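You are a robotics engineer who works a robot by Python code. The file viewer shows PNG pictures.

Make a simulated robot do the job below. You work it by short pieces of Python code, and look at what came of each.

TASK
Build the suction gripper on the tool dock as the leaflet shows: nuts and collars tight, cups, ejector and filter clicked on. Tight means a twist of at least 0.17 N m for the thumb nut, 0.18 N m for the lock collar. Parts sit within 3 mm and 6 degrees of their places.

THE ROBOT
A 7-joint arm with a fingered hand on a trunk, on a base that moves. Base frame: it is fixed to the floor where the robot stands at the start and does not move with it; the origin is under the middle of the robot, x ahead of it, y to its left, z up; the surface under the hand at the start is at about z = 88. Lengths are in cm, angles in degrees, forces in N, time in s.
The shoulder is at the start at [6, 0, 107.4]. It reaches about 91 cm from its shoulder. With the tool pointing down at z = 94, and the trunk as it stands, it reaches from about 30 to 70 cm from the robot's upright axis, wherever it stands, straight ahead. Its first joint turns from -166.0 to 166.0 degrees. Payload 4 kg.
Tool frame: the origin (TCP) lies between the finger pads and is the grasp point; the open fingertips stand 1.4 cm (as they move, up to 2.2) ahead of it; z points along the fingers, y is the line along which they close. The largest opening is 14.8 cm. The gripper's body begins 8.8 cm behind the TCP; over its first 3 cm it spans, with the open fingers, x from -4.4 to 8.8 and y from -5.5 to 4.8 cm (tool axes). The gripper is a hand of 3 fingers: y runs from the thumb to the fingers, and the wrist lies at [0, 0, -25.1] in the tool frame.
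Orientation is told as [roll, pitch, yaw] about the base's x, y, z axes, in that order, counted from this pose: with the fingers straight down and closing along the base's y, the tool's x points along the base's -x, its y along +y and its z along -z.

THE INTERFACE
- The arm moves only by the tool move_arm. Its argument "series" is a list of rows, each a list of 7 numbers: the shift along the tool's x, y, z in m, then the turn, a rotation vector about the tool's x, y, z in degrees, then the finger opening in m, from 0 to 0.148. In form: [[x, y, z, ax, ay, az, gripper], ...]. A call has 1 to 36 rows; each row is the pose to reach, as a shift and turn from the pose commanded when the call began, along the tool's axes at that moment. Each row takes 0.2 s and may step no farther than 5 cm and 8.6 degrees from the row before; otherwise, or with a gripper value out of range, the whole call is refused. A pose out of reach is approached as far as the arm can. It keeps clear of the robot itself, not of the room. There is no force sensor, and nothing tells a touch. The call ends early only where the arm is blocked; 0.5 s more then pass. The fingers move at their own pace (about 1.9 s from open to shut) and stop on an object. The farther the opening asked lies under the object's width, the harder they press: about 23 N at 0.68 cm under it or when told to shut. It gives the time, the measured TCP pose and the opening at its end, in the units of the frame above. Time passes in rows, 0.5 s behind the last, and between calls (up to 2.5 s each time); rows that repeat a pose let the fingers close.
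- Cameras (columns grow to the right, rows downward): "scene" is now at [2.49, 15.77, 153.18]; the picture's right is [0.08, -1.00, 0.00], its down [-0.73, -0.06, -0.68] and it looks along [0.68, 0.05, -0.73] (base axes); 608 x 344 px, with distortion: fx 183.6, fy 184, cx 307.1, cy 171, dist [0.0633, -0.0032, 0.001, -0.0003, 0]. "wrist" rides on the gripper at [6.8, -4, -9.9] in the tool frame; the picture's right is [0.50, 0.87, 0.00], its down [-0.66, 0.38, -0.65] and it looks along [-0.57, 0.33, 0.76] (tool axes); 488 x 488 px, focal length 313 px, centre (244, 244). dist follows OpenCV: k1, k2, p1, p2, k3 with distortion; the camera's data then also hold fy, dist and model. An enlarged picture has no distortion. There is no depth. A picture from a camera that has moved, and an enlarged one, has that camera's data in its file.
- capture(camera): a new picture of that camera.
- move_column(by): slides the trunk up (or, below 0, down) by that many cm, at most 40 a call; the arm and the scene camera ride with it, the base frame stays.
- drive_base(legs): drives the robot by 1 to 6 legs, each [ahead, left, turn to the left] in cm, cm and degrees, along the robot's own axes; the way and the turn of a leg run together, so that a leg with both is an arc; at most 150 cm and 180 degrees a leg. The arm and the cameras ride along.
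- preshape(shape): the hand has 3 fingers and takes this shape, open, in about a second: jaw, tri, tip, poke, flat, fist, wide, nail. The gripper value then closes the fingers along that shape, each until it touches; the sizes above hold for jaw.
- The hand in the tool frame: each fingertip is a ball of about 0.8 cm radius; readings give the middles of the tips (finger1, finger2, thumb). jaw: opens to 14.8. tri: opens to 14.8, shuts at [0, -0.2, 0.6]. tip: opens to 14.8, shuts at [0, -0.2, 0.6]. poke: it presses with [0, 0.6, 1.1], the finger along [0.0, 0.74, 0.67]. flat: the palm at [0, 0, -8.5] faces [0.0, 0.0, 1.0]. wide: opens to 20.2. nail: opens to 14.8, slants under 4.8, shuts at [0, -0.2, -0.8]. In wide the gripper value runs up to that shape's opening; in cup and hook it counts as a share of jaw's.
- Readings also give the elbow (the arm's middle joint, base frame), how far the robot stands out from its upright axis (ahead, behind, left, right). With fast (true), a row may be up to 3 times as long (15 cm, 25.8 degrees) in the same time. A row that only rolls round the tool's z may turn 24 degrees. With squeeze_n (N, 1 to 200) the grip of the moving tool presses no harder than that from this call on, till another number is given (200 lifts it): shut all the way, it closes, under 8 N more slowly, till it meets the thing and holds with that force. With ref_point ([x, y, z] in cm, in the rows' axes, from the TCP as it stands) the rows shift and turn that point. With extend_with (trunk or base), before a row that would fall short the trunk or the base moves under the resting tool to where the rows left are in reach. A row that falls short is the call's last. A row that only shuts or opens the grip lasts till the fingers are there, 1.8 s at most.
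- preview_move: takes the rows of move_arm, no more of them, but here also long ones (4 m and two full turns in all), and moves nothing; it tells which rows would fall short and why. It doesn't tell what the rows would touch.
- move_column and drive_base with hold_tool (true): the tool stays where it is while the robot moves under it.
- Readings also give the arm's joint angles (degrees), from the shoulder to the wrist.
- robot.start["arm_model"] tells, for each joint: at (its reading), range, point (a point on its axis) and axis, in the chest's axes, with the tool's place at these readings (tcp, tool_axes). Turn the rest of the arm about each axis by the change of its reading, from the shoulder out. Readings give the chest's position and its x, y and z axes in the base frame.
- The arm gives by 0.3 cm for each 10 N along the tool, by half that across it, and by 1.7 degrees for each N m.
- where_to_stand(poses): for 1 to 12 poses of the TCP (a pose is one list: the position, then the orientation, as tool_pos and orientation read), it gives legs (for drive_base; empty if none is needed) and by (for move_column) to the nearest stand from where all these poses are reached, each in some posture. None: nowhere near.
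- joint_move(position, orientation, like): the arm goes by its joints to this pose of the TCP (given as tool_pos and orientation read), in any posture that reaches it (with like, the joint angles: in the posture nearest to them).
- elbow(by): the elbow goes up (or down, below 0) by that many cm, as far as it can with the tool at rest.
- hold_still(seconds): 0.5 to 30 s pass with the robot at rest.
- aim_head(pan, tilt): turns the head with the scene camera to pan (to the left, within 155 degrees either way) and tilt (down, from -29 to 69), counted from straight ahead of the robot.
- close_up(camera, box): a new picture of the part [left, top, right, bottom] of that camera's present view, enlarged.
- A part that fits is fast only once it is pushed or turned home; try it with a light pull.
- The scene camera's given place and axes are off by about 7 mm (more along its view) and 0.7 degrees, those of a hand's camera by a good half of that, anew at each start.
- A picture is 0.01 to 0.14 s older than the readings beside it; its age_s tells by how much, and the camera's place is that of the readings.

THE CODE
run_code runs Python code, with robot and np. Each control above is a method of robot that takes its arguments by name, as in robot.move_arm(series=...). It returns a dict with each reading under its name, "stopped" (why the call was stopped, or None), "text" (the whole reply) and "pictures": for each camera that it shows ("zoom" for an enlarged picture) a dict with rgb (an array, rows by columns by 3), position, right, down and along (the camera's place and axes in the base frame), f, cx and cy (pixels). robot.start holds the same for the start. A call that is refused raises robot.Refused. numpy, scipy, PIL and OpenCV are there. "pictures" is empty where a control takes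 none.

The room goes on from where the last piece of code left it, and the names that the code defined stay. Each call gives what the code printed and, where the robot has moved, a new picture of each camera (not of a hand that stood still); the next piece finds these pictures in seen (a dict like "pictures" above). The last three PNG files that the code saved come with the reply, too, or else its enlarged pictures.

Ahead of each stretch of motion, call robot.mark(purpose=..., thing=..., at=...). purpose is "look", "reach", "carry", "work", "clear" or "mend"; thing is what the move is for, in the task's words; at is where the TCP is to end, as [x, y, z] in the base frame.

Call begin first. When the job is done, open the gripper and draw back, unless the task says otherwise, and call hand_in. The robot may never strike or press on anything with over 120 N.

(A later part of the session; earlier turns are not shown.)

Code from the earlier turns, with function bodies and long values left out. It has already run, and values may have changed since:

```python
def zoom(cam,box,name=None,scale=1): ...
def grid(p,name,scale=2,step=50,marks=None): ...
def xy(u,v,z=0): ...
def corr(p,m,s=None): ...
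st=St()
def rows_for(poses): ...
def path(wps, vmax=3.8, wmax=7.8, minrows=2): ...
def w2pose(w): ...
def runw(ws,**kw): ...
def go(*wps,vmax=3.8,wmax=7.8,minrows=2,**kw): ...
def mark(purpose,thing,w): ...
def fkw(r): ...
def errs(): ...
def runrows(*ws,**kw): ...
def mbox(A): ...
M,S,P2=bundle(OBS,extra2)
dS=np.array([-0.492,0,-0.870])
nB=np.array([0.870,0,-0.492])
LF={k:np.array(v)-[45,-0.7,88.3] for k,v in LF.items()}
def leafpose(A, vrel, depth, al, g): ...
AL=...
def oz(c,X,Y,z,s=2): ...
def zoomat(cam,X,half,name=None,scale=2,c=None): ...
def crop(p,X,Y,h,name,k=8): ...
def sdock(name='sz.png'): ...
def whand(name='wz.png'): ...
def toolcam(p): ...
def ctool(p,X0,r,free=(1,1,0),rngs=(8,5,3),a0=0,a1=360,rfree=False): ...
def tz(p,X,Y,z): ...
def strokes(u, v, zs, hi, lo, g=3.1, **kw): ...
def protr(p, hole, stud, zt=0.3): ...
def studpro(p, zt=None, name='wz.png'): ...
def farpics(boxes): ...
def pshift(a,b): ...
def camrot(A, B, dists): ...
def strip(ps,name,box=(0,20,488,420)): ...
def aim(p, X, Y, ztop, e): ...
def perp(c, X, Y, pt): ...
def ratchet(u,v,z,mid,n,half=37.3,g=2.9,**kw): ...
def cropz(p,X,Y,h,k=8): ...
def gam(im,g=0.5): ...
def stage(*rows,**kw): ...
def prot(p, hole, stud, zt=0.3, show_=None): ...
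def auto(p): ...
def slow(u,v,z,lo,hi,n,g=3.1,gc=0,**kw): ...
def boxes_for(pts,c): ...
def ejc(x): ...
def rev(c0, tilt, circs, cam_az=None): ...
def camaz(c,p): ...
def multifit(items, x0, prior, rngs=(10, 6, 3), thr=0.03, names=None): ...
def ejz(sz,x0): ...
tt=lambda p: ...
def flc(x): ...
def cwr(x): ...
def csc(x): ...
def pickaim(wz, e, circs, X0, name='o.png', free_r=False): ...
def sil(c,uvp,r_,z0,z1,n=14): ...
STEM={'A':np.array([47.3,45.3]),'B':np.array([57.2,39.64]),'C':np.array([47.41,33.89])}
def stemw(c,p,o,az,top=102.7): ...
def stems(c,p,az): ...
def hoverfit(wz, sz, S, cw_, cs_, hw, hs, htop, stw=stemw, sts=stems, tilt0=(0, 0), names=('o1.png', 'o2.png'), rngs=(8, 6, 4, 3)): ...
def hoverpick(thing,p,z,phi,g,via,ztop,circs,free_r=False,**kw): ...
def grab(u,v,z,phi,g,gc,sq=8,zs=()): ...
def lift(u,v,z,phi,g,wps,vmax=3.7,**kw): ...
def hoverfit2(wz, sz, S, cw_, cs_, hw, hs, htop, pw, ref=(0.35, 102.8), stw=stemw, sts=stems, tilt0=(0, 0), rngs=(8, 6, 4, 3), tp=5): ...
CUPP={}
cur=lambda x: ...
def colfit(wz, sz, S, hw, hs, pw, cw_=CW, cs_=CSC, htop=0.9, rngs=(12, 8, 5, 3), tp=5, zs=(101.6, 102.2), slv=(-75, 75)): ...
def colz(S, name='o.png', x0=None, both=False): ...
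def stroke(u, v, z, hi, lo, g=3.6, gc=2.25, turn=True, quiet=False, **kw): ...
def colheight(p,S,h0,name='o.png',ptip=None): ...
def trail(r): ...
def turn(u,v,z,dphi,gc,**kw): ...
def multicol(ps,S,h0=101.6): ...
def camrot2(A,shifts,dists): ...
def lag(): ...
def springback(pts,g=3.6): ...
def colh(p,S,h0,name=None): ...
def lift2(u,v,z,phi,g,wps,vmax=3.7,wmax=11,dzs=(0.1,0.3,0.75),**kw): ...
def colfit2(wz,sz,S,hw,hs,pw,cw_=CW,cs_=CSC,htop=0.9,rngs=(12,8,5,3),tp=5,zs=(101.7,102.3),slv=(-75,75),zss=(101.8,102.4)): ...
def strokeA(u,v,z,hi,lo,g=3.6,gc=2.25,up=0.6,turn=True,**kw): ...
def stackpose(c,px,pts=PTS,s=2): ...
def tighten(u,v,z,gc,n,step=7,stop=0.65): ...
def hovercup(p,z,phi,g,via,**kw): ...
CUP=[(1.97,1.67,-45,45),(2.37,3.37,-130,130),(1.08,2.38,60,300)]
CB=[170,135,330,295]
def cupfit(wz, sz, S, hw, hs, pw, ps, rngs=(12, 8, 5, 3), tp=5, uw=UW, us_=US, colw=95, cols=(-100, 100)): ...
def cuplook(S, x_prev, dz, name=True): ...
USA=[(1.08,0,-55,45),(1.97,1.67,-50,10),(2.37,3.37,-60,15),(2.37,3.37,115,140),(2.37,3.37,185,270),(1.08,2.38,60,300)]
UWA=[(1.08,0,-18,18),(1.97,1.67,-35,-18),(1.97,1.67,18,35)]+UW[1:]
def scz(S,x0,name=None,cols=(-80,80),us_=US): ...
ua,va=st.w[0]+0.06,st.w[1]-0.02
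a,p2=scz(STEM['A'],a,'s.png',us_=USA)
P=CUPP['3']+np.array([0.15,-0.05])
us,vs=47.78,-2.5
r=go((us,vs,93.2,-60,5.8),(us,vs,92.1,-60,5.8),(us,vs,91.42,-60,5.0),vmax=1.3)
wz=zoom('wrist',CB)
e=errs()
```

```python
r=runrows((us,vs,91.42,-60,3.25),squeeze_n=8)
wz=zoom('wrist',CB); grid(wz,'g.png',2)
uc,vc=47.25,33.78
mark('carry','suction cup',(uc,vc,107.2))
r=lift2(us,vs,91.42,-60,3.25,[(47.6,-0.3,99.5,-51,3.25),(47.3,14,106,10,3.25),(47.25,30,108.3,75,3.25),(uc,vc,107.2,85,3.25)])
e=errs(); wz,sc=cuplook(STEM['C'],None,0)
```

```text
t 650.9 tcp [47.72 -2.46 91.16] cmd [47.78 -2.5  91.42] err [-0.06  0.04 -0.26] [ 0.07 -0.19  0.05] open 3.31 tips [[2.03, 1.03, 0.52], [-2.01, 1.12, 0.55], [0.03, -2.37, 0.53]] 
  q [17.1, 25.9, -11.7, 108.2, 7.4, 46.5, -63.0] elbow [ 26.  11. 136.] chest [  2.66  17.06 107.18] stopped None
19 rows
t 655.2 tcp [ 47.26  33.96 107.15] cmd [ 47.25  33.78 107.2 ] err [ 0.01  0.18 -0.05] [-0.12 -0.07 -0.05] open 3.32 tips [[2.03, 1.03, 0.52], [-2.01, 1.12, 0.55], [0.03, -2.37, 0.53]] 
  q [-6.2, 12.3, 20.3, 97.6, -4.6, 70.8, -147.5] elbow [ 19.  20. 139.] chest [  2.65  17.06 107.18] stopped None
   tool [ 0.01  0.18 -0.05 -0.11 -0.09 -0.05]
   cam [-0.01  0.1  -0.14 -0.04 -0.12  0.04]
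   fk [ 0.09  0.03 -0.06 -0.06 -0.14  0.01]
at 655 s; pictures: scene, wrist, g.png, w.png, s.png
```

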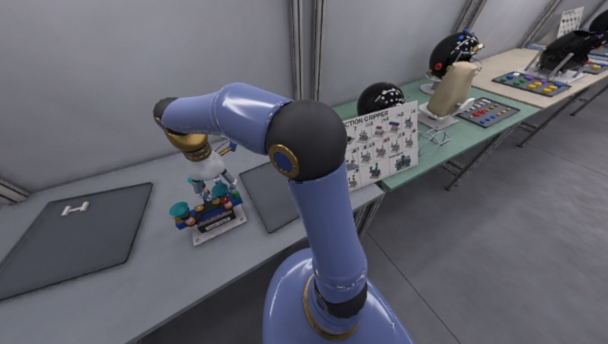

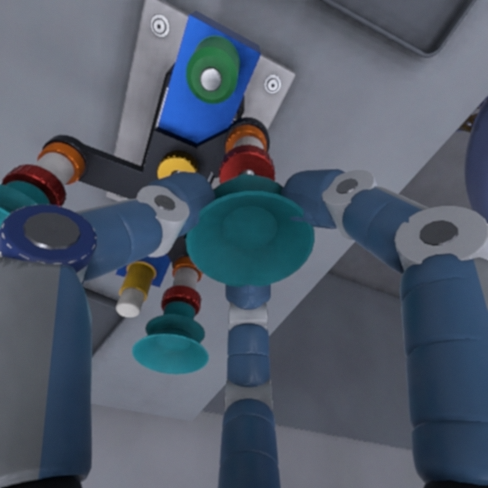

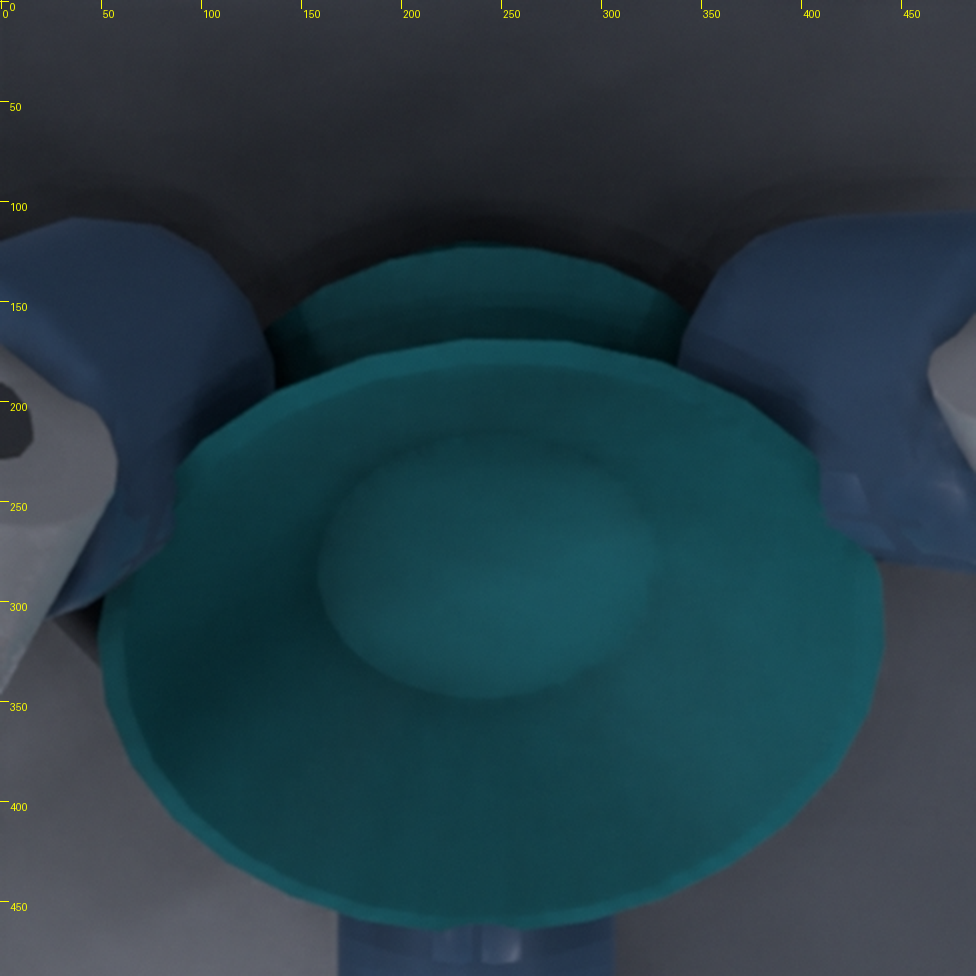

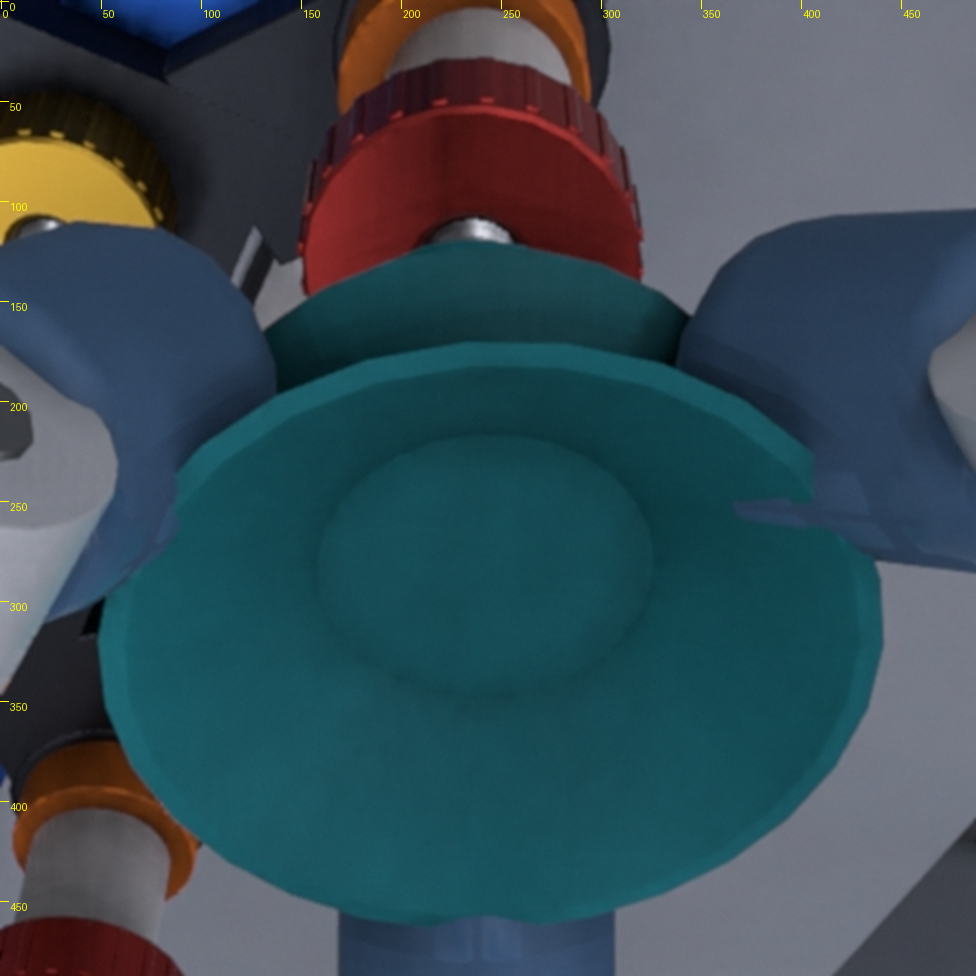

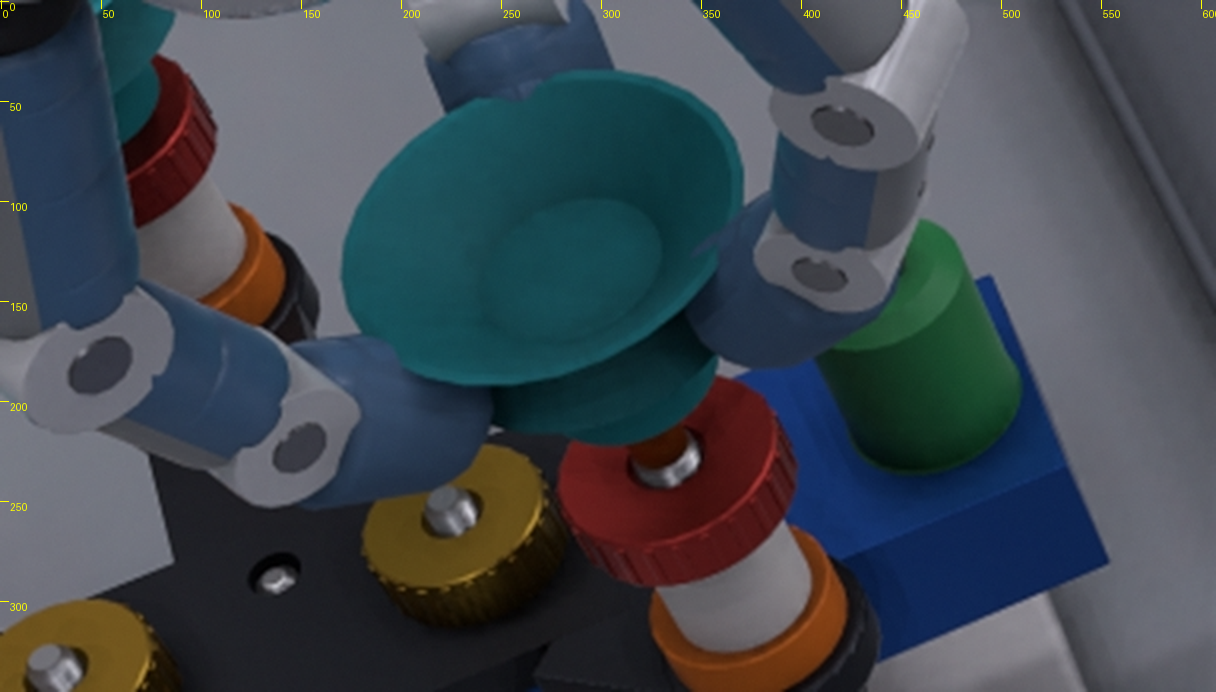

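```python
print(st.w)
x=cupfit(wz,sc,(47.41,33.9),(485,563),(571,270),(477,58),None,uw=UWA)
print(x)
import inspect
```

```text
[ 47.25  33.78 107.2   85.     3.25   0.     0.  ]
  start [47.41 33.9 ] [-0.18  0.08  0.21] [ 47.43  33.8  106.58] [0.04 0.04]
  fit n 273 inliers 207
  foot [ 47.52  33.81 104.26] lean [-2.9  0.1] stem [47.45 33.93] wrist off [-0.19  0.08  0.16] | offset at foot [ 0.076 -0.122]
[ 47.52225151  33.81263838 104.26386149  -2.88044783   0.06163788
  47.44647118  33.93435348  -0.19167927   0.08112715   0.15919369]
at 655 s; pictures: fit.png
```

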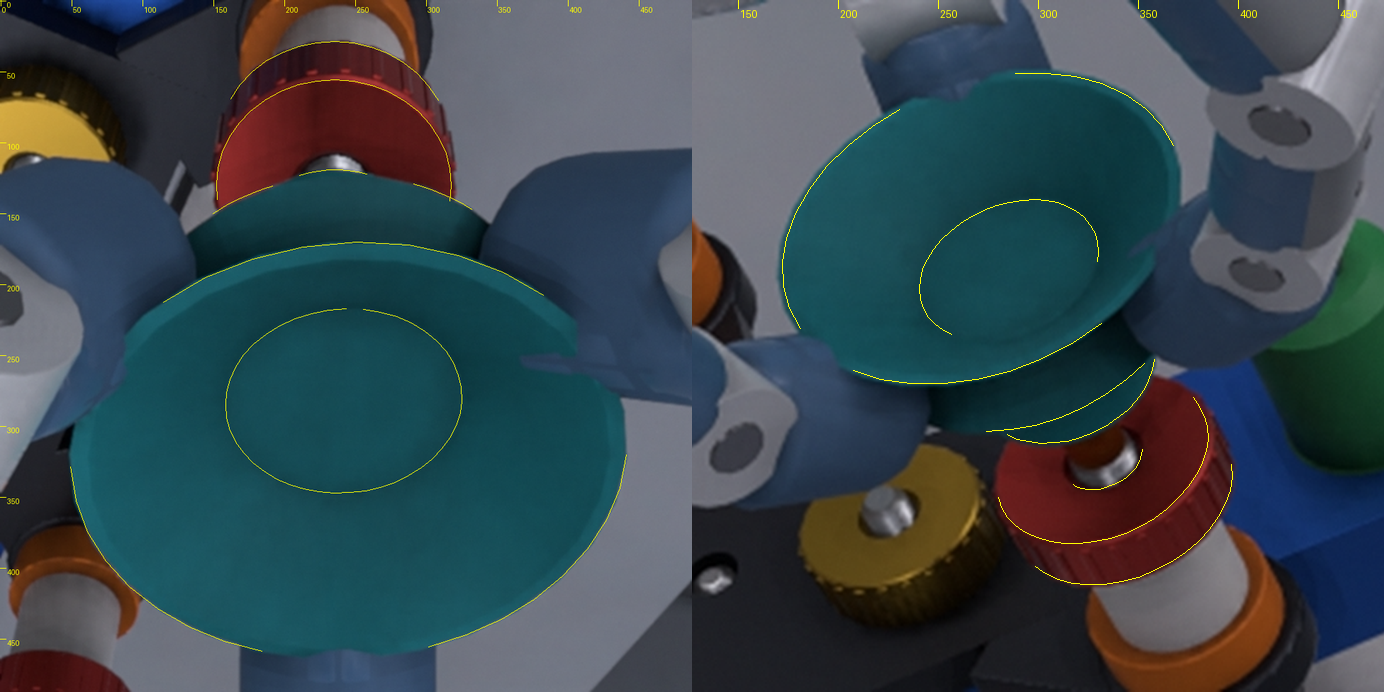

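```python
uc,vc=47.21,33.86
mark('carry','third suction cup',(uc,vc,106.2))
runw([np.array([uc,vc,z,85,3.25,0,0]) for z in (107.1,106.85,106.55,106.2)])
errs()
x,sz=scz(STEM['C'],[47.43,33.92,103.3,-1,0],'s.png')
```

```text
t 656.5 tcp [ 47.33  33.97 106.18] cmd [ 47.21  33.86 106.2 ] err [ 0.12  0.11 -0.02] [ 0.07 -0.12 -0.15] open 3.17 tips [[1.99, 1.05, 0.46], [-1.86, 1.06, 0.48], [-0.02, -2.3, 0.62]] 
  q [-6.3, 12.8, 20.3, 98.9, -4.7, 69.1, -147.1] elbow [ 19.  20. 139.] chest [  2.66  17.06 107.18] stopped None
   tool [ 0.12  0.11 -0.02  0.09 -0.11 -0.15]
   cam [ 0.04  0.07 -0.04  0.15 -0.13 -0.18]
   fk [ 0.09  0.05 -0.13  0.02 -0.02 -0.15]
  fit n 118 inliers 95
   stem [47.43 33.93] cup foot 103.36 lean [-2.7 -0.5]
at 656 s; pictures: scene, wrist, s.png
```

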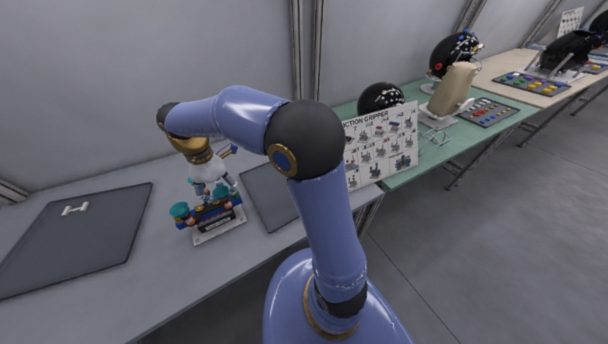

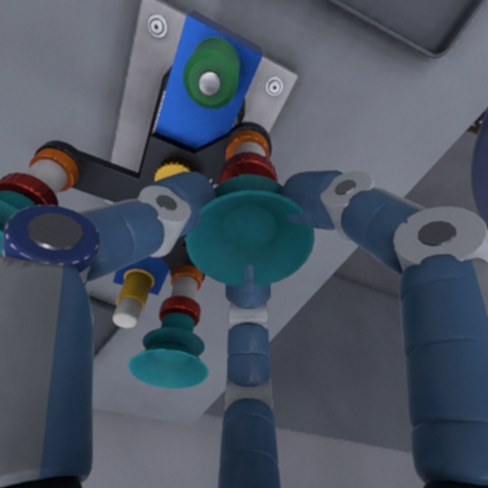

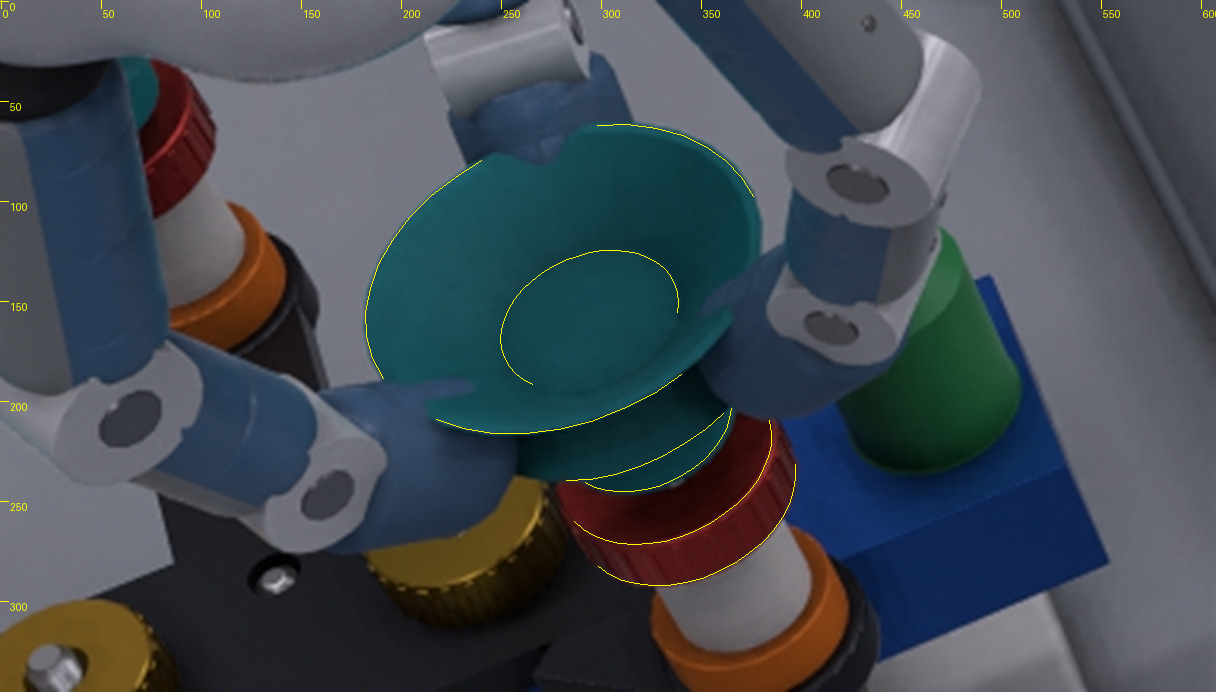

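```python
mark('work','third suction cup',(uc,vc,104.95))
rows=[np.array([uc+du,vc,z,85,2.7,0,0]) for z,du in ((106.05,0.0),(105.85,.02),(105.6,.04),(105.35,.06),(105.15,.06),(104.95,.06))]
runw(rows,squeeze_n=14)
errs()
x,sz=scz(STEM['C'],[47.41,33.9,102.82,0,0],'s.png')
```

```text
t 657.9 tcp [ 47.22  33.9  105.44] cmd [ 47.27  33.86 104.95] err [-0.05  0.04  0.49] [ 0.26 -0.18 -0.25] open 3.27 tips [[1.7, 1.05, 0.41], [-1.79, 1.0, 0.42], [0.0, -2.09, 0.4]] 
  q [-6.2, 13.1, 20.3, 99.6, -4.8, 67.9, -147.1] elbow [ 19.  20. 139.] chest [  2.55  17.17 107.29] stopped None
   tool [-0.05  0.04  0.49  0.29 -0.13 -0.25]
   cam [ 0.09  0.07  0.54  0.3  -0.21 -0.15]
   fk [ 0.05  0.14  0.69  0.18 -0.26 -0.17]
  fit n 116 inliers 86
   stem [47.44 33.91] cup foot 102.89 lean [-2.4 -0.2]
at 658 s; pictures: scene, wrist, s.png
```

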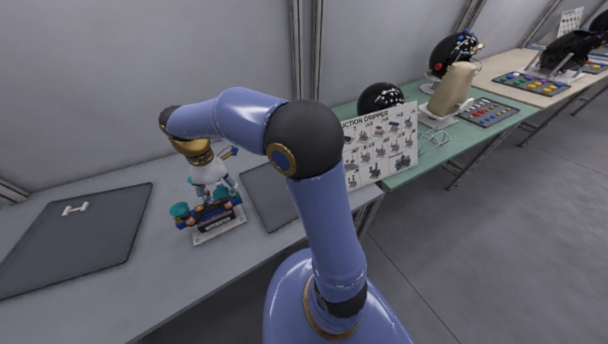

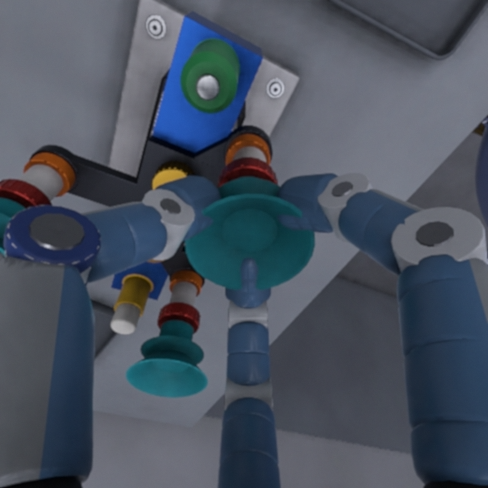

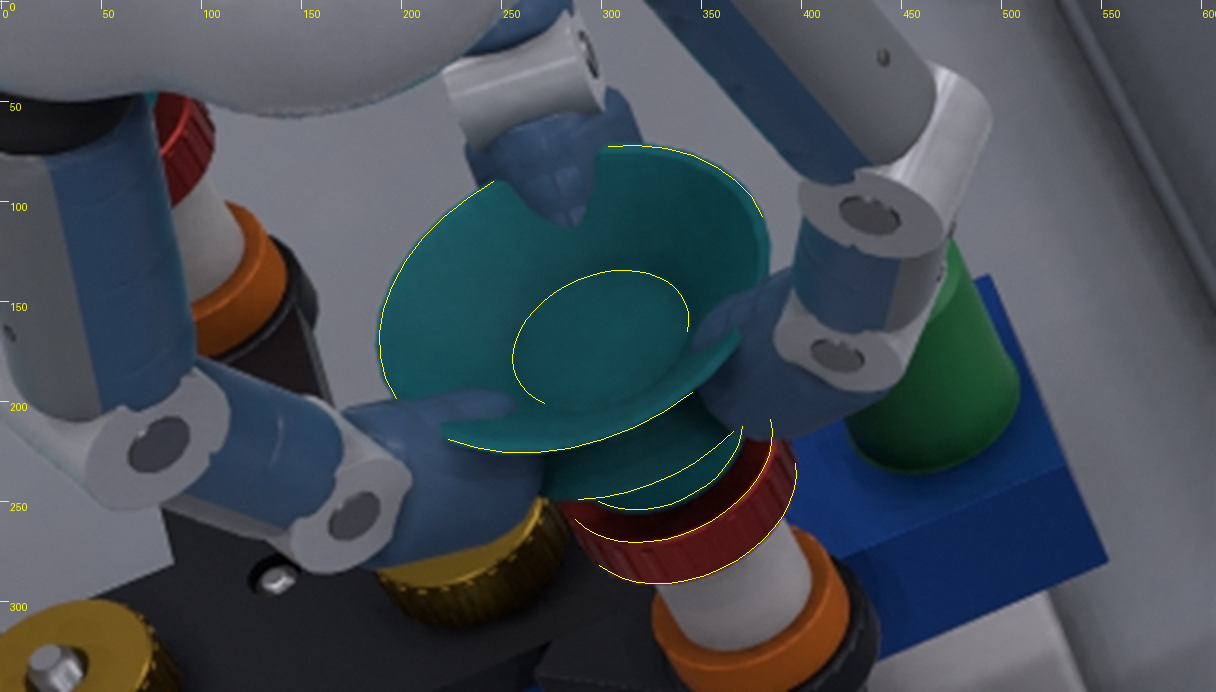

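```python
mark('work','third suction cup',(uc,vc,106.1))
runw([np.array([uc+du,vc,z,85,2.7,0,0]) for z,du in ((105.4,0.04),(105.8,.02),(106.1,0.0))])
errs()
x,sz=scz(STEM['C'],[47.41,33.9,102.9,-1,0],'s.png')
```

```text
t 658.8 tcp [ 47.27  33.99 105.85] cmd [ 47.21  33.86 106.1 ] err [ 0.06  0.13 -0.25] [ 0.12  0.07 -0.15] open 3.18 tips [[1.7, 0.99, 0.41], [-1.81, 1.09, 0.48], [-0.04, -2.07, 0.46]] 
  q [-6.1, 12.8, 20.4, 99.4, -4.6, 68.6, -147.2] elbow [ 19.  19. 139.] chest [  2.72  17.12 107.23] stopped None
   tool [ 0.06  0.13 -0.25  0.11  0.09 -0.15]
   cam [ 0.03  0.07 -0.24  0.17  0.16 -0.24]
   fk [ 0.09  0.07 -0.27  0.12  0.06 -0.15]
  fit n 118 inliers 84
   stem [47.48 33.96] cup foot 102.90 lean [-2.1  0.2]
at 659 s; pictures: scene, wrist, s.png
```

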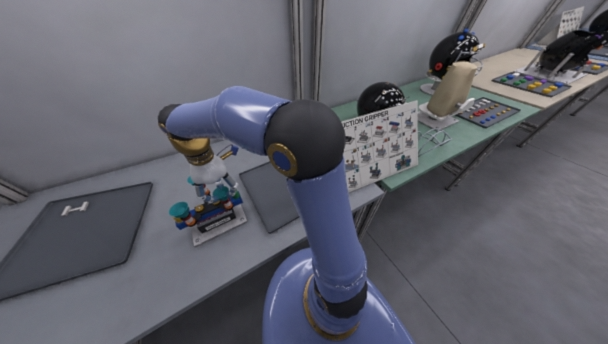

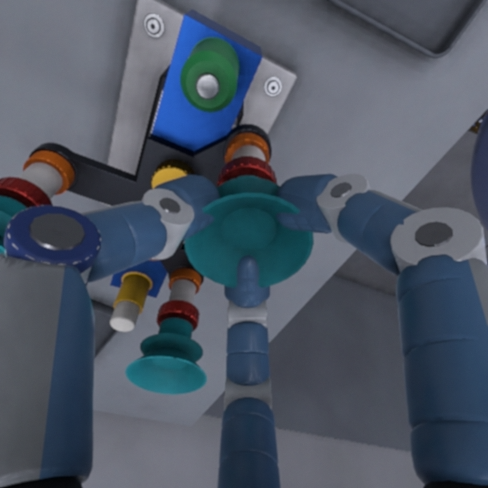

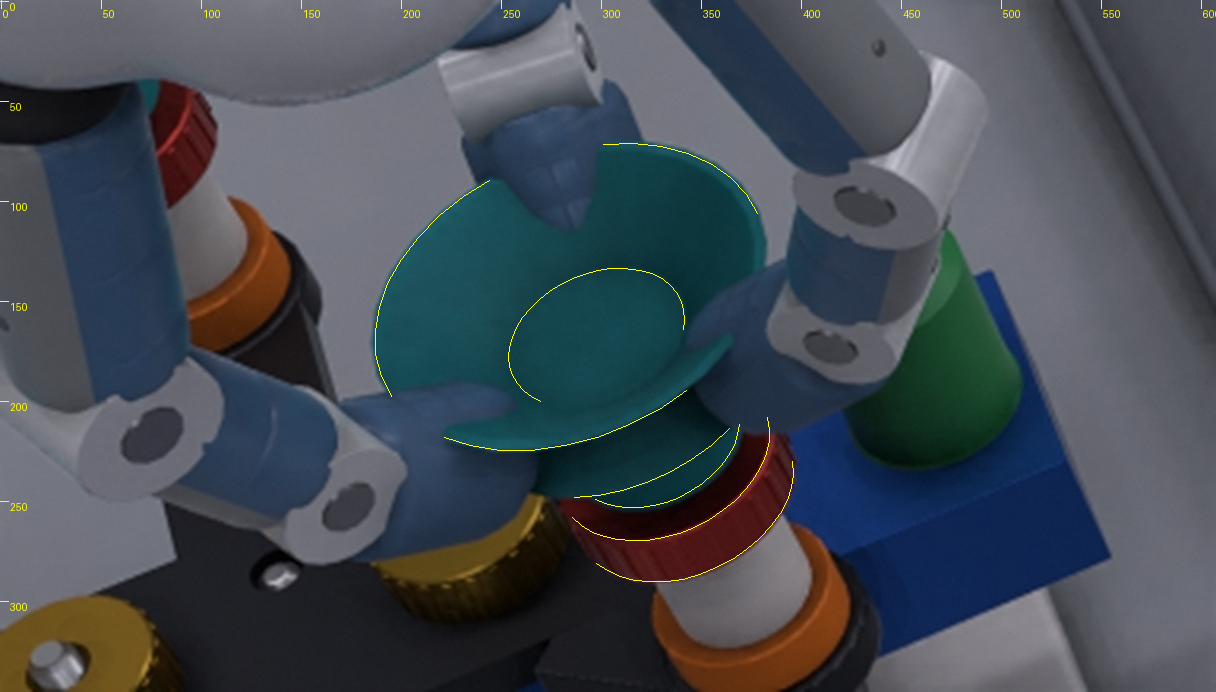

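```python
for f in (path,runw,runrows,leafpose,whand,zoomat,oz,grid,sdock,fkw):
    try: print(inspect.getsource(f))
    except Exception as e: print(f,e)
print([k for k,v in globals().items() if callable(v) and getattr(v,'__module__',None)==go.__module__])
c=corr(zoomat('scene',xy(53,10,88.7),70),M['s']); grid(c,'t.png',2)
print(AL)
```

```text
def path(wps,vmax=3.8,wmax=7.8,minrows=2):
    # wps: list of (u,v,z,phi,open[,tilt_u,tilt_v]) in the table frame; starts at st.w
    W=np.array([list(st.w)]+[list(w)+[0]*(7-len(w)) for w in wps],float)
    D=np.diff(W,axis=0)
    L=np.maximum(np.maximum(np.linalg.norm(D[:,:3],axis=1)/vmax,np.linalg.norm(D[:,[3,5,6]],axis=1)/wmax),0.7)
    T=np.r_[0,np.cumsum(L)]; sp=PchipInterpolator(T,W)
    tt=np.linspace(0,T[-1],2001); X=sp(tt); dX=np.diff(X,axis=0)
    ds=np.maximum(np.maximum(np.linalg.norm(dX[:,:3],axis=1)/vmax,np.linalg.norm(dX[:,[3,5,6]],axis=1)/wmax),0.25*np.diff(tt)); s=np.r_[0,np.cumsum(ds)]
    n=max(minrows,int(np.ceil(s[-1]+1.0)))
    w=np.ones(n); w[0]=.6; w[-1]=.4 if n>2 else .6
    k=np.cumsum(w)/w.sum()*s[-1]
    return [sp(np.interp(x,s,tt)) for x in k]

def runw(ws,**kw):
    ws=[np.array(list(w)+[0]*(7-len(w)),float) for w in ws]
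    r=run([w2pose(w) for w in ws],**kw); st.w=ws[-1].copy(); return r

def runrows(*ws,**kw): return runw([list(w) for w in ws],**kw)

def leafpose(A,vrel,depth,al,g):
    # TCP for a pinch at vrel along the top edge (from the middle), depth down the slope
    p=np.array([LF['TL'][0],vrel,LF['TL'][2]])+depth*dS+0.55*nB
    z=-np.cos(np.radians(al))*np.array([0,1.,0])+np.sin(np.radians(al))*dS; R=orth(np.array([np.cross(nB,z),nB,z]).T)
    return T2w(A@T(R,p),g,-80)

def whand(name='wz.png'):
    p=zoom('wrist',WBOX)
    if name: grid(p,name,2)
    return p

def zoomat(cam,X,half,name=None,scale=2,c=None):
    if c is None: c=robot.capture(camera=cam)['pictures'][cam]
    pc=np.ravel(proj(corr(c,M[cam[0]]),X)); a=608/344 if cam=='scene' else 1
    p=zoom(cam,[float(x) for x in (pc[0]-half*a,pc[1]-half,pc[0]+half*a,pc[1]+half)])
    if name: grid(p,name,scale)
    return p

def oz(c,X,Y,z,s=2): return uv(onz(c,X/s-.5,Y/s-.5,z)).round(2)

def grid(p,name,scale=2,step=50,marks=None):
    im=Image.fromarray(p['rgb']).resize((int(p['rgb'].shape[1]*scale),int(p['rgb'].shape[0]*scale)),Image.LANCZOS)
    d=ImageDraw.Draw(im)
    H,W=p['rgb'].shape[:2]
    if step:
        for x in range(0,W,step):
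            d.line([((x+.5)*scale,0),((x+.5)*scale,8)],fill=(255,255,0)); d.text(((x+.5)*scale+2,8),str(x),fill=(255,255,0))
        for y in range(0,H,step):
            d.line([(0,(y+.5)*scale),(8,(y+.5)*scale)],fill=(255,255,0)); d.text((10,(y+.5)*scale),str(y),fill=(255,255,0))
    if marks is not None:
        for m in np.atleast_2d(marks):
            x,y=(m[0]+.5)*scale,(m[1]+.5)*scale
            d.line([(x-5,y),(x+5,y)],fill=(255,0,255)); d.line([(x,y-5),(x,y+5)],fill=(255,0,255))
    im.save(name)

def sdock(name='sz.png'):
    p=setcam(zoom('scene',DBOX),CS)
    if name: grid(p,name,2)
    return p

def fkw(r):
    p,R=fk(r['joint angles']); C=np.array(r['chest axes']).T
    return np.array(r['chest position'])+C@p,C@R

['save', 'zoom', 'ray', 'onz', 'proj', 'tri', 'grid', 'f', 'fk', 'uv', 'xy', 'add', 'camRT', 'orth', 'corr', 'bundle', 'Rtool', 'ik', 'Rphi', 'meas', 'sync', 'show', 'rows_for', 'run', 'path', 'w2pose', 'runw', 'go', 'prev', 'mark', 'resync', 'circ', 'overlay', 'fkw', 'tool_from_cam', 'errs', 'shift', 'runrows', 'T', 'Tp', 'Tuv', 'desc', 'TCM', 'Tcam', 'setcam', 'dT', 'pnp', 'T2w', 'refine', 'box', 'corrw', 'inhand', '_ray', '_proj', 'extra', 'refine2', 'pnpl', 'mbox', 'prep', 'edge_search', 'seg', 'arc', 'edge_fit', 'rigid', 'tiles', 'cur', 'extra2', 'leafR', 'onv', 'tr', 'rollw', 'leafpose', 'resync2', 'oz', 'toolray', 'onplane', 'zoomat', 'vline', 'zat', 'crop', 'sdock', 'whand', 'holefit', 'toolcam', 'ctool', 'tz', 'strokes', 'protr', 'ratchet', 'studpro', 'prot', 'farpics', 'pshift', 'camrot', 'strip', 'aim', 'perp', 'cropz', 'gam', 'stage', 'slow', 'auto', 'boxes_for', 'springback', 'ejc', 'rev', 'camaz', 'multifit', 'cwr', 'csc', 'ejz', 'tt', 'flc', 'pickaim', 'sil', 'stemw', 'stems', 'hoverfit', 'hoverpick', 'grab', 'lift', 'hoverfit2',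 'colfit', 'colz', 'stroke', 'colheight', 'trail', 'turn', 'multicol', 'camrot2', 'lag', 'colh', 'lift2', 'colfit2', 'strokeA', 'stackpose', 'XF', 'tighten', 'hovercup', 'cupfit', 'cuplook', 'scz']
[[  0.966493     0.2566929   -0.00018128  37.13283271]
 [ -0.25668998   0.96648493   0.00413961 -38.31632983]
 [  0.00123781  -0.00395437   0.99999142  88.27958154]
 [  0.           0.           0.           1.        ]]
at 659 s; pictures: t.png
```

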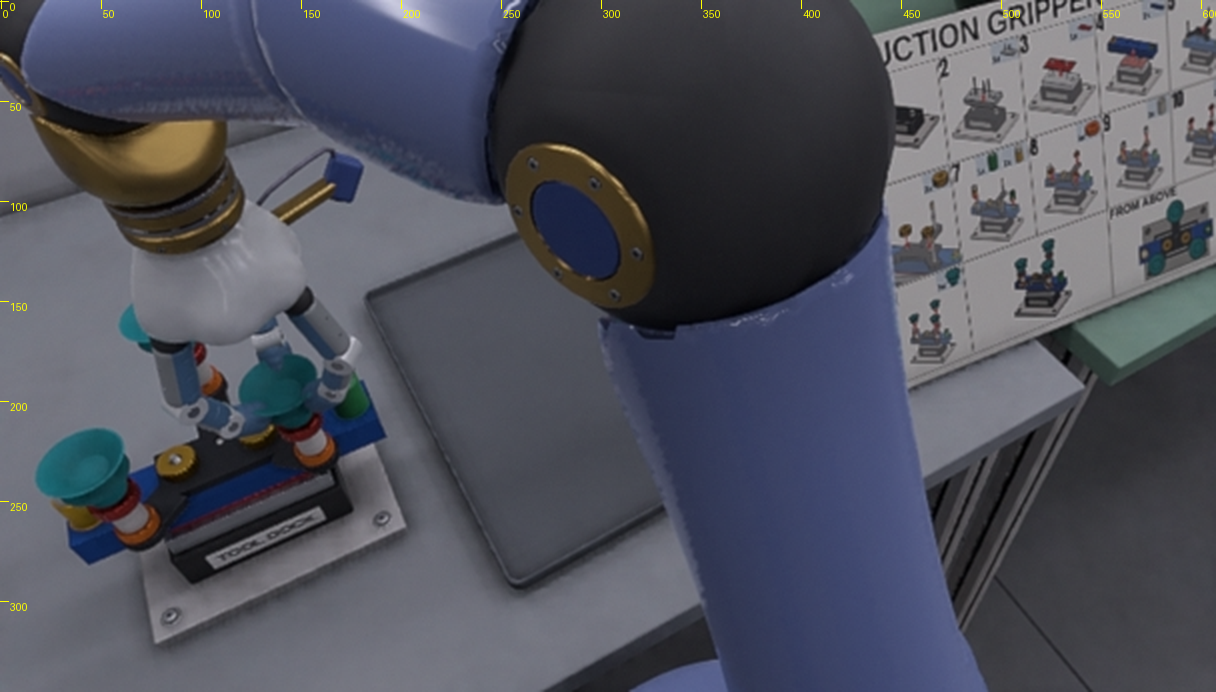

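```python
print(oz(c,517,586,89.4),oz(c,366,296,89.4),'table edge',oz(c,545,690,88.35),oz(c,700,605,88.35),oz(c,935,485,88.35),oz(c,1082,390,88.35))
print(LF,dS,nB)
print(st.r.keys()); print({k:st.r[k] for k in st.r if k not in('text','pictures')})
```

```text
[35.76 25.14 89.4 ] [69.32 26.56 89.4 ] table edge [28.4  26.26 88.35] [28.29 14.11 88.35] [27.45 -7.17 88.35] [ 28.36 -24.42  88.35]
{'TL': array([ 6.2, 21.1, 26.4]), 'TR': array([  6.2, -21.1,  26.4]), 'BR': array([ -9. , -21.1,   0.3]), 'BL': array([-9. , 21.1,  0.3]), 'FTL': array([10.4 , 21.1 ,  0.25]), 'FTR': array([ 10.4 , -21.1 ,   0.25])} [-0.492  0.    -0.87 ] [ 0.87   0.    -0.492]
dict_keys(['stopped', 'text', 'time', 'tool_pos', 'orientation', 'opening', 'shape', 'fingertips', 'joint angles', 'elbow', "joints allow a turn about the tool's z of", 'trunk travel left (down, up)', 'robot x, y, heading', 'stands out', 'chest position', 'chest axes', 'head pan, tilt', 'pictures'])
{'stopped': None, 'time': 658.8, 'tool_pos': [52.48, 25.22, 105.85], 'orientation': [0.1, -0.1, 74.8], 'opening': 3.18, 'shape': 'jaw', 'fingertips': [[1.7, 0.99, 0.41], [-1.81, 1.09, 0.48], [-0.04, -2.07, 0.46]], 'joint angles': [-6.1, 12.8, 20.4, 99.4, -4.6, 68.6, -147.2], 'elbow': [22.37, 15.81, 139.35], "joints allow a turn about the tool's z of": [330.0, -30.0], 'trunk travel left (down, up)': [-50.8, 8.2], 'robot x, y, heading': [5.41, 16.28, -10.0], 'stands out': [51.2, 33.2, 30.7, 27.5], 'chest position': [5.67, 16.38, 107.23], 'chest axes': [[0.9845, -0.1756, -0.0005], [0.1756, 0.9845, -0.0004], [0.0006, 0.0003, 1.0]], 'head pan, tilt': [-30.0, 46.9]}
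at 659 s; pictures: none, as the robot has not moved
```

```python
mark('clear','third suction cup',(uc,vc,108.8))
runw([np.array([uc,vc,105.7,85,2.7,0,0]),np.array([uc+.05,vc,105.7,85,5.8,0,0])])
print(st.r['opening'])
wp=[(uc+.05,vc,108.2,85,5.8),(46.5,31.5,109.5,76,6.0),(43,19,108,35,9.5,.5,0),(38.6,10.2,98,-18,14.8,1.5,0),(38.2,9.3,93,-30,14.8,2,0),(38.2,9.3,90.2,-30,14.8,2,0)]
ws=path(wp,3.8,12)
print(len(ws))
for w in ws: print(w.round(1))
for w in [(61.2,9.3,90.15,-30,14.8,2,0),(71.3,23.6,90.15,0,14.8,0,-2),(71.3,7.9,90.15,0,14.8,0,-2)]:
    print(robot.preview_move(series=[[float(x) for x in r] for r in rows_for([w2pose(np.array(w))])])['text'])
```

```text
t 660.3 tcp [ 47.27  33.89 105.65] cmd [ 47.26  33.86 105.7 ] err [ 0.01  0.03 -0.05] [ 0.    0.   -0.15] open 5.9 tips [[3.19, 1.85, 0.53], [-3.23, 1.84, 0.6], [0.02, -3.64, 0.52]] 
  q [-6.2, 12.9, 20.4, 99.7, -4.8, 68.2, -147.1] elbow [ 19.  20. 139.] chest [  2.68  17.09 107.26] stopped None
5.9
13
[ 47.3  33.9 107.9  85.    5.8   0.    0. ]
[ 46.4  31.3 109.5  75.2   6.    0.    0. ]
[ 45.5  27.8 109.3  64.    6.7   0.1   0. ]
[ 44.6  24.3 109.   53.5   7.6   0.2   0. ]
[ 43.6  20.8 108.4  42.3   8.8   0.4   0. ]
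[ 42.6  18.1 107.7  30.8   9.9   0.6   0. ]
[ 41.6  15.8 106.3  19.2  11.3   0.7   0. ]
[ 40.5  13.7 104.3   7.7  12.7   0.9   0. ]
[ 39.5  11.9 101.8  -3.9  14.    1.2   0. ]
[ 38.7  10.5  98.7 -15.4  14.8   1.4   0. ]
[ 38.3   9.5  95.3 -26.6  14.8   1.8   0. ]
[ 38.2   9.3  91.7 -30.   14.8   2.    0. ]
[ 38.2   9.3  90.2 -30.   14.8   2.    0. ]
every row is in reach
fingertips at the last pose, as now bent (base frame): [[60.7, 2.1, 89.4], [65.5, -2.1, 89.5], [59.5, -4.3, 89.3]]
every row is in reach
fingertips at the last pose, as now bent (base frame): [[71.5, 13.3, 89.4], [77.8, 12.1, 89.3], [73.7, 7.2, 89.5]]
every row is in reach
fingertips at the last pose, as now bent (base frame): [[68.8, -2.2, 89.4], [75.1, -3.4, 89.3], [71.0, -8.2, 89.5]]
at 660 s; pictures: scene, wrist
```

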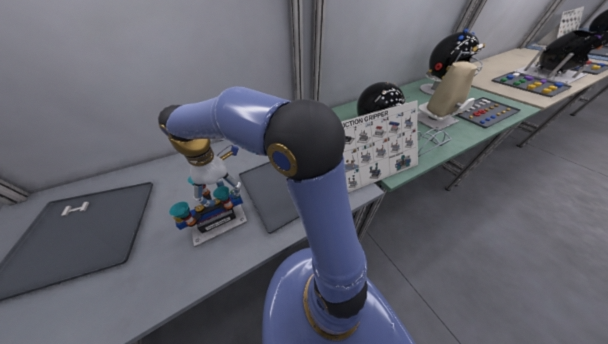

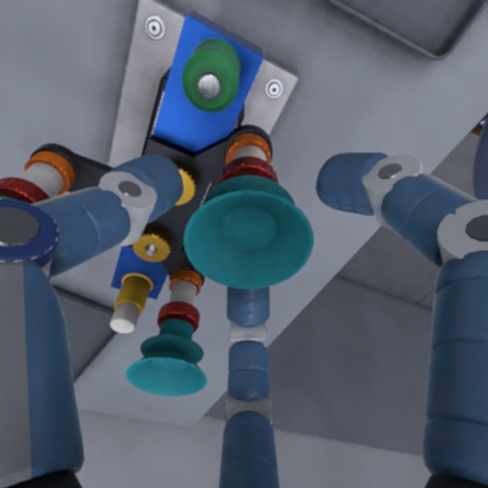

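```python
up=[np.array([uc+.05,vc,107.2,85,5.8,0,0]),np.array([uc+.05,vc,108.9,85,5.8,0,0])]
w0=st.w.copy(); st.w=up[-1].copy()
ws=path([(46.5,31.5,109.9,76,6.0),(43,19,108,35,9.5,.5,0),(38.6,10.2,98,-18,14.8,1.5,0),(38.2,9.3,93,-30,14.8,2,0),(38.2,9.3,90.25,-30,14.8,2,0)])
st.w=w0
mark('reach','small-parts tray',(38.2,9.3,90.25))
runw(up+ws,squeeze_n=20)
errs()
c=corr(zoomat('scene',xy(45,12,88.7),60),M['s']); grid(c,'t.png',2)
```

```text
t 664.6 tcp [38.21  9.4  90.11] cmd [38.2   9.3  90.25] err [ 0.01  0.1  -0.14] [-0.2   0.08 -0.24] open 14.72 tips [[7.16, 4.16, 0.63], [-7.1, 4.18, 0.54], [-0.04, -8.19, 0.64]] 
  q [14.7, 8.7, -0.1, 137.5, 0.6, 32.0, -75.1] elbow [ 17.  15. 140.] chest [  2.65  17.09 107.19] stopped None
   tool [ 0.01  0.1  -0.14 -0.21  0.04 -0.24]
   cam [-0.03 -0.03 -0.13 -0.14  0.09 -0.26]
   fk [-0.02  0.08 -0.22 -0.16  0.18 -0.26]
at 665 s; pictures: scene, wrist, t.png
```

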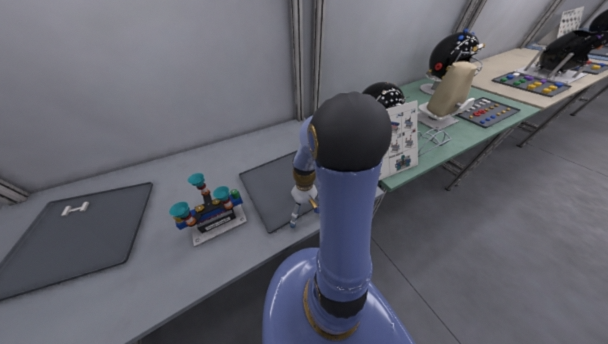

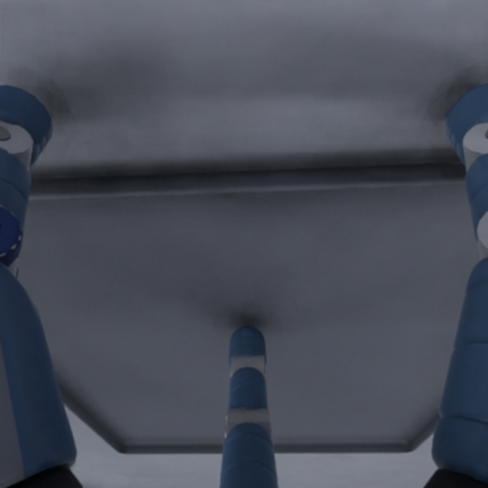

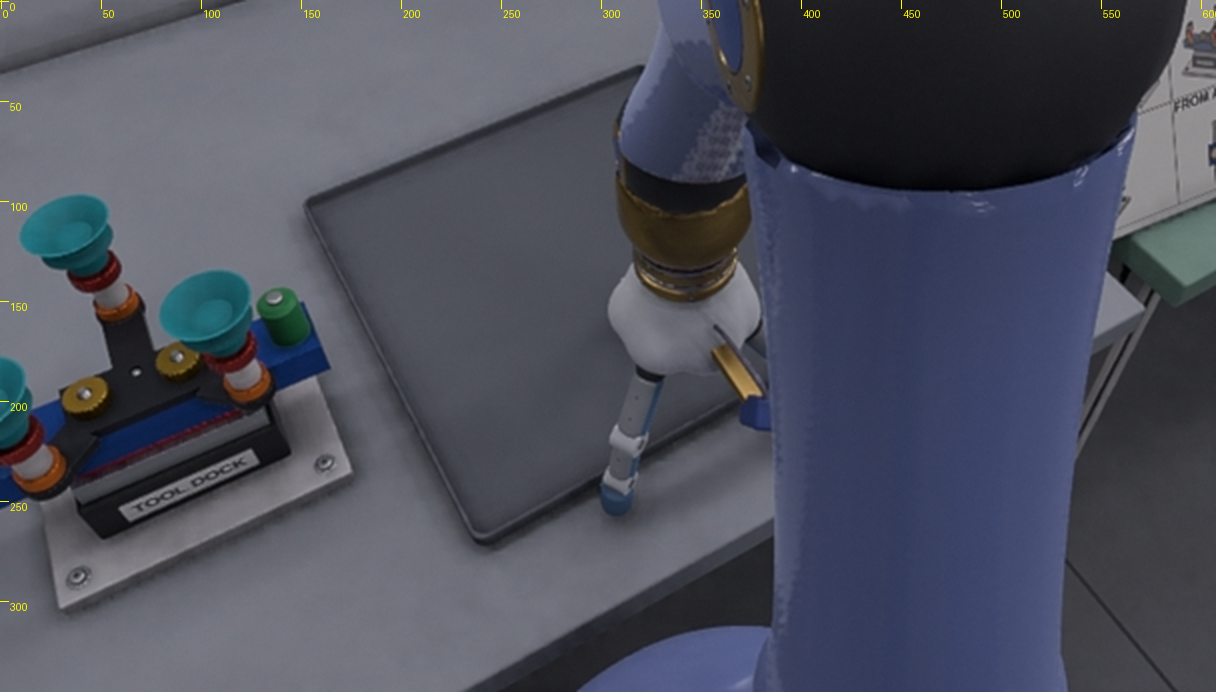

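```python
mark('carry','small-parts tray',(61.3,9.3,90.25))
go((40.5,9.3,90.25,-30,14.8,2,0),(61.3,9.3,90.25,-30,14.8,2,0),vmax=2.2)
errs()
c=corr(zoomat('scene',xy(70,10,88.7),50),M['s']); grid(c,'t.png',2)
```

```text
t 667.3 tcp [61.27  9.38 90.21] cmd [61.3   9.3  90.25] err [-0.03  0.08 -0.04] [ 0.35  0.27 -0.03] open 14.73 tips [[7.16, 4.16, 0.63], [-7.1, 4.18, 0.54], [-0.04, -8.19, 0.64]] 
  q [8.2, 39.1, -0.5, 86.8, 1.0, 52.5, -69.1] elbow [ 32.  14. 131.] chest [  2.66  17.09 107.24] stopped None
   tool [-0.03  0.08 -0.04  0.3   0.32 -0.03]
   cam [-0.08  0.07 -0.24  0.39  0.19 -0.13]
   fk [-0.1   0.04 -0.24  0.23  0.35 -0.14]
at 667 s; pictures: scene, wrist, t.png
```

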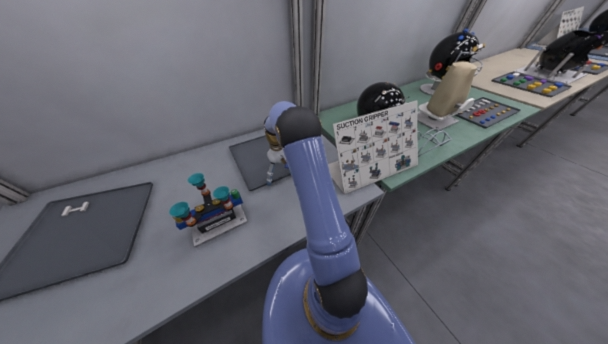

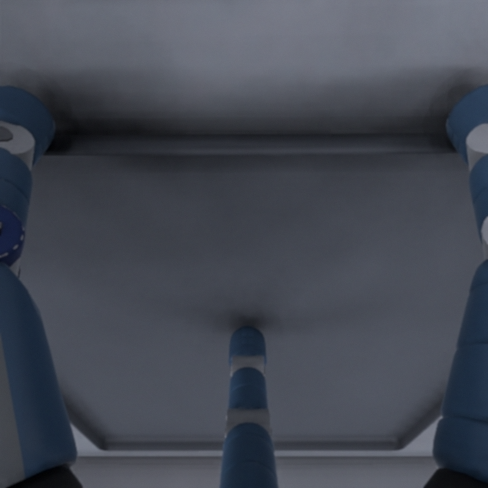

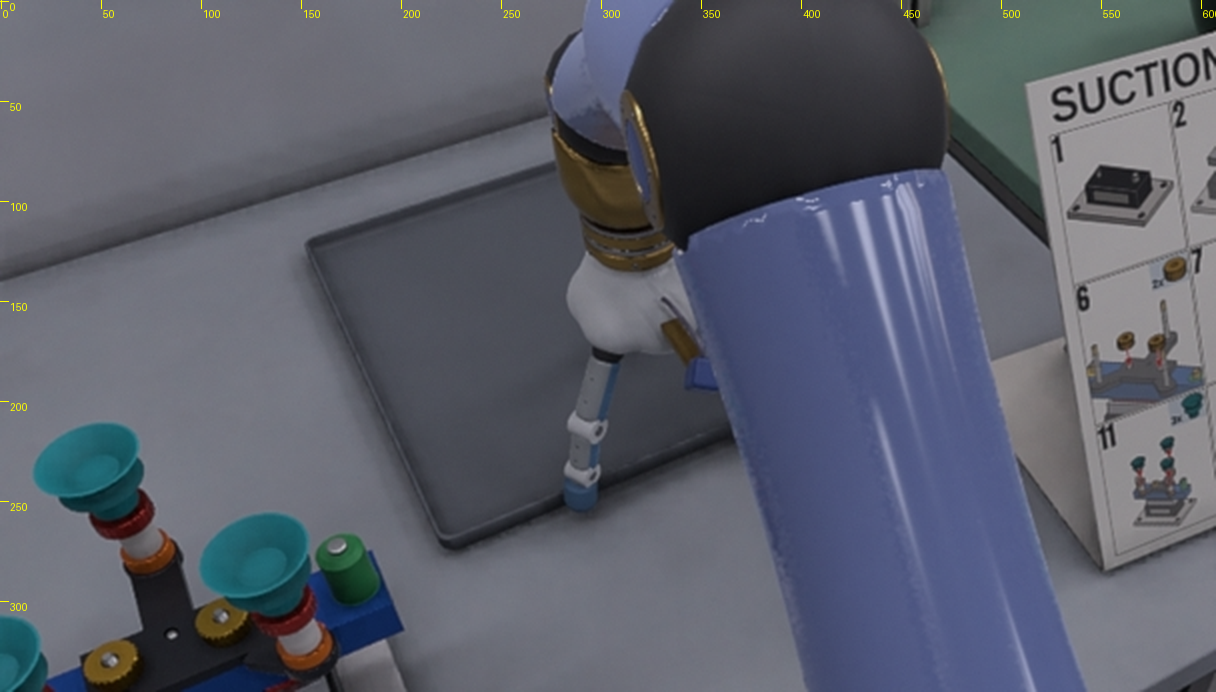

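```python
print('FL',oz(c,444,543,89.4),'BL',oz(c,305,243,89.4),'left rim',oz(c,375,400,89.4),'front',oz(c,720,432,89.4))
print('leaf BL',oz(c,1105,570,88.5),'foot back edge',oz(c,992,362,88.5),oz(c,1062,341,88.5))
cw=corr(st.pic,M['w'])
for px in ((104,448),(398,447),(100,150),(400,148)): print(oz(cw,px[0]+.5,px[1]+.5,89.4,s=1))
```

```text
FL [57.99 25.45 89.4 ] BL [91.68 25.6  89.4 ] left rim [72.29 25.68 89.4 ] front [57.8   6.43 89.4 ]
leaf BL [36.24 -9.49 88.5 ] foot back edge [ 54.91 -13.85  88.5 ] [ 54.16 -19.53  88.5 ]
[91.9 -5.9 89.4]
[91.93 25.46 89.4 ]
[58.09  4.38 89.4 ]
[58.09 14.43 89.4 ]
at 667 s; pictures: none, as the robot has not moved
```

```python
mark('reach','small-parts tray',(71.3,23.6,90.3))
go((61.0,9.5,92.4,-29,14.8,1.8,0),(66,17,93.3,-14,14.8,1,-1),(71.1,23.5,92.4,0,14.8,0,-2),(71.3,23.6,90.3,0,14.8,0,-2))
errs()
c=corr(zoomat('scene',xy(70,15,88.7),50),M['s']); grid(c,'t.png',2)
```

```text
t 669.3 tcp [71.28 23.7  90.35] cmd [71.3 23.6 90.3] err [-0.02  0.1   0.05] [0.02 0.1  0.15] open 14.72 tips [[7.16, 4.16, 0.63], [-7.1, 4.18, 0.54], [-0.04, -8.19, 0.64]] 
  q [-4.5, 60.3, 5.9, 46.0, -7.4, 74.4, -80.7] elbow [ 40.  20. 121.] chest [  2.66  17.1  107.24] stopped None
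   tool [-0.02  0.1   0.05 -0.    0.1   0.15]
   cam [-0.04 -0.08  0.08 -0.07  0.12  0.13]
   fk [-0.05 -0.04 -0.06 -0.05  0.19  0.11]
at 669 s; pictures: scene, wrist, t.png
```

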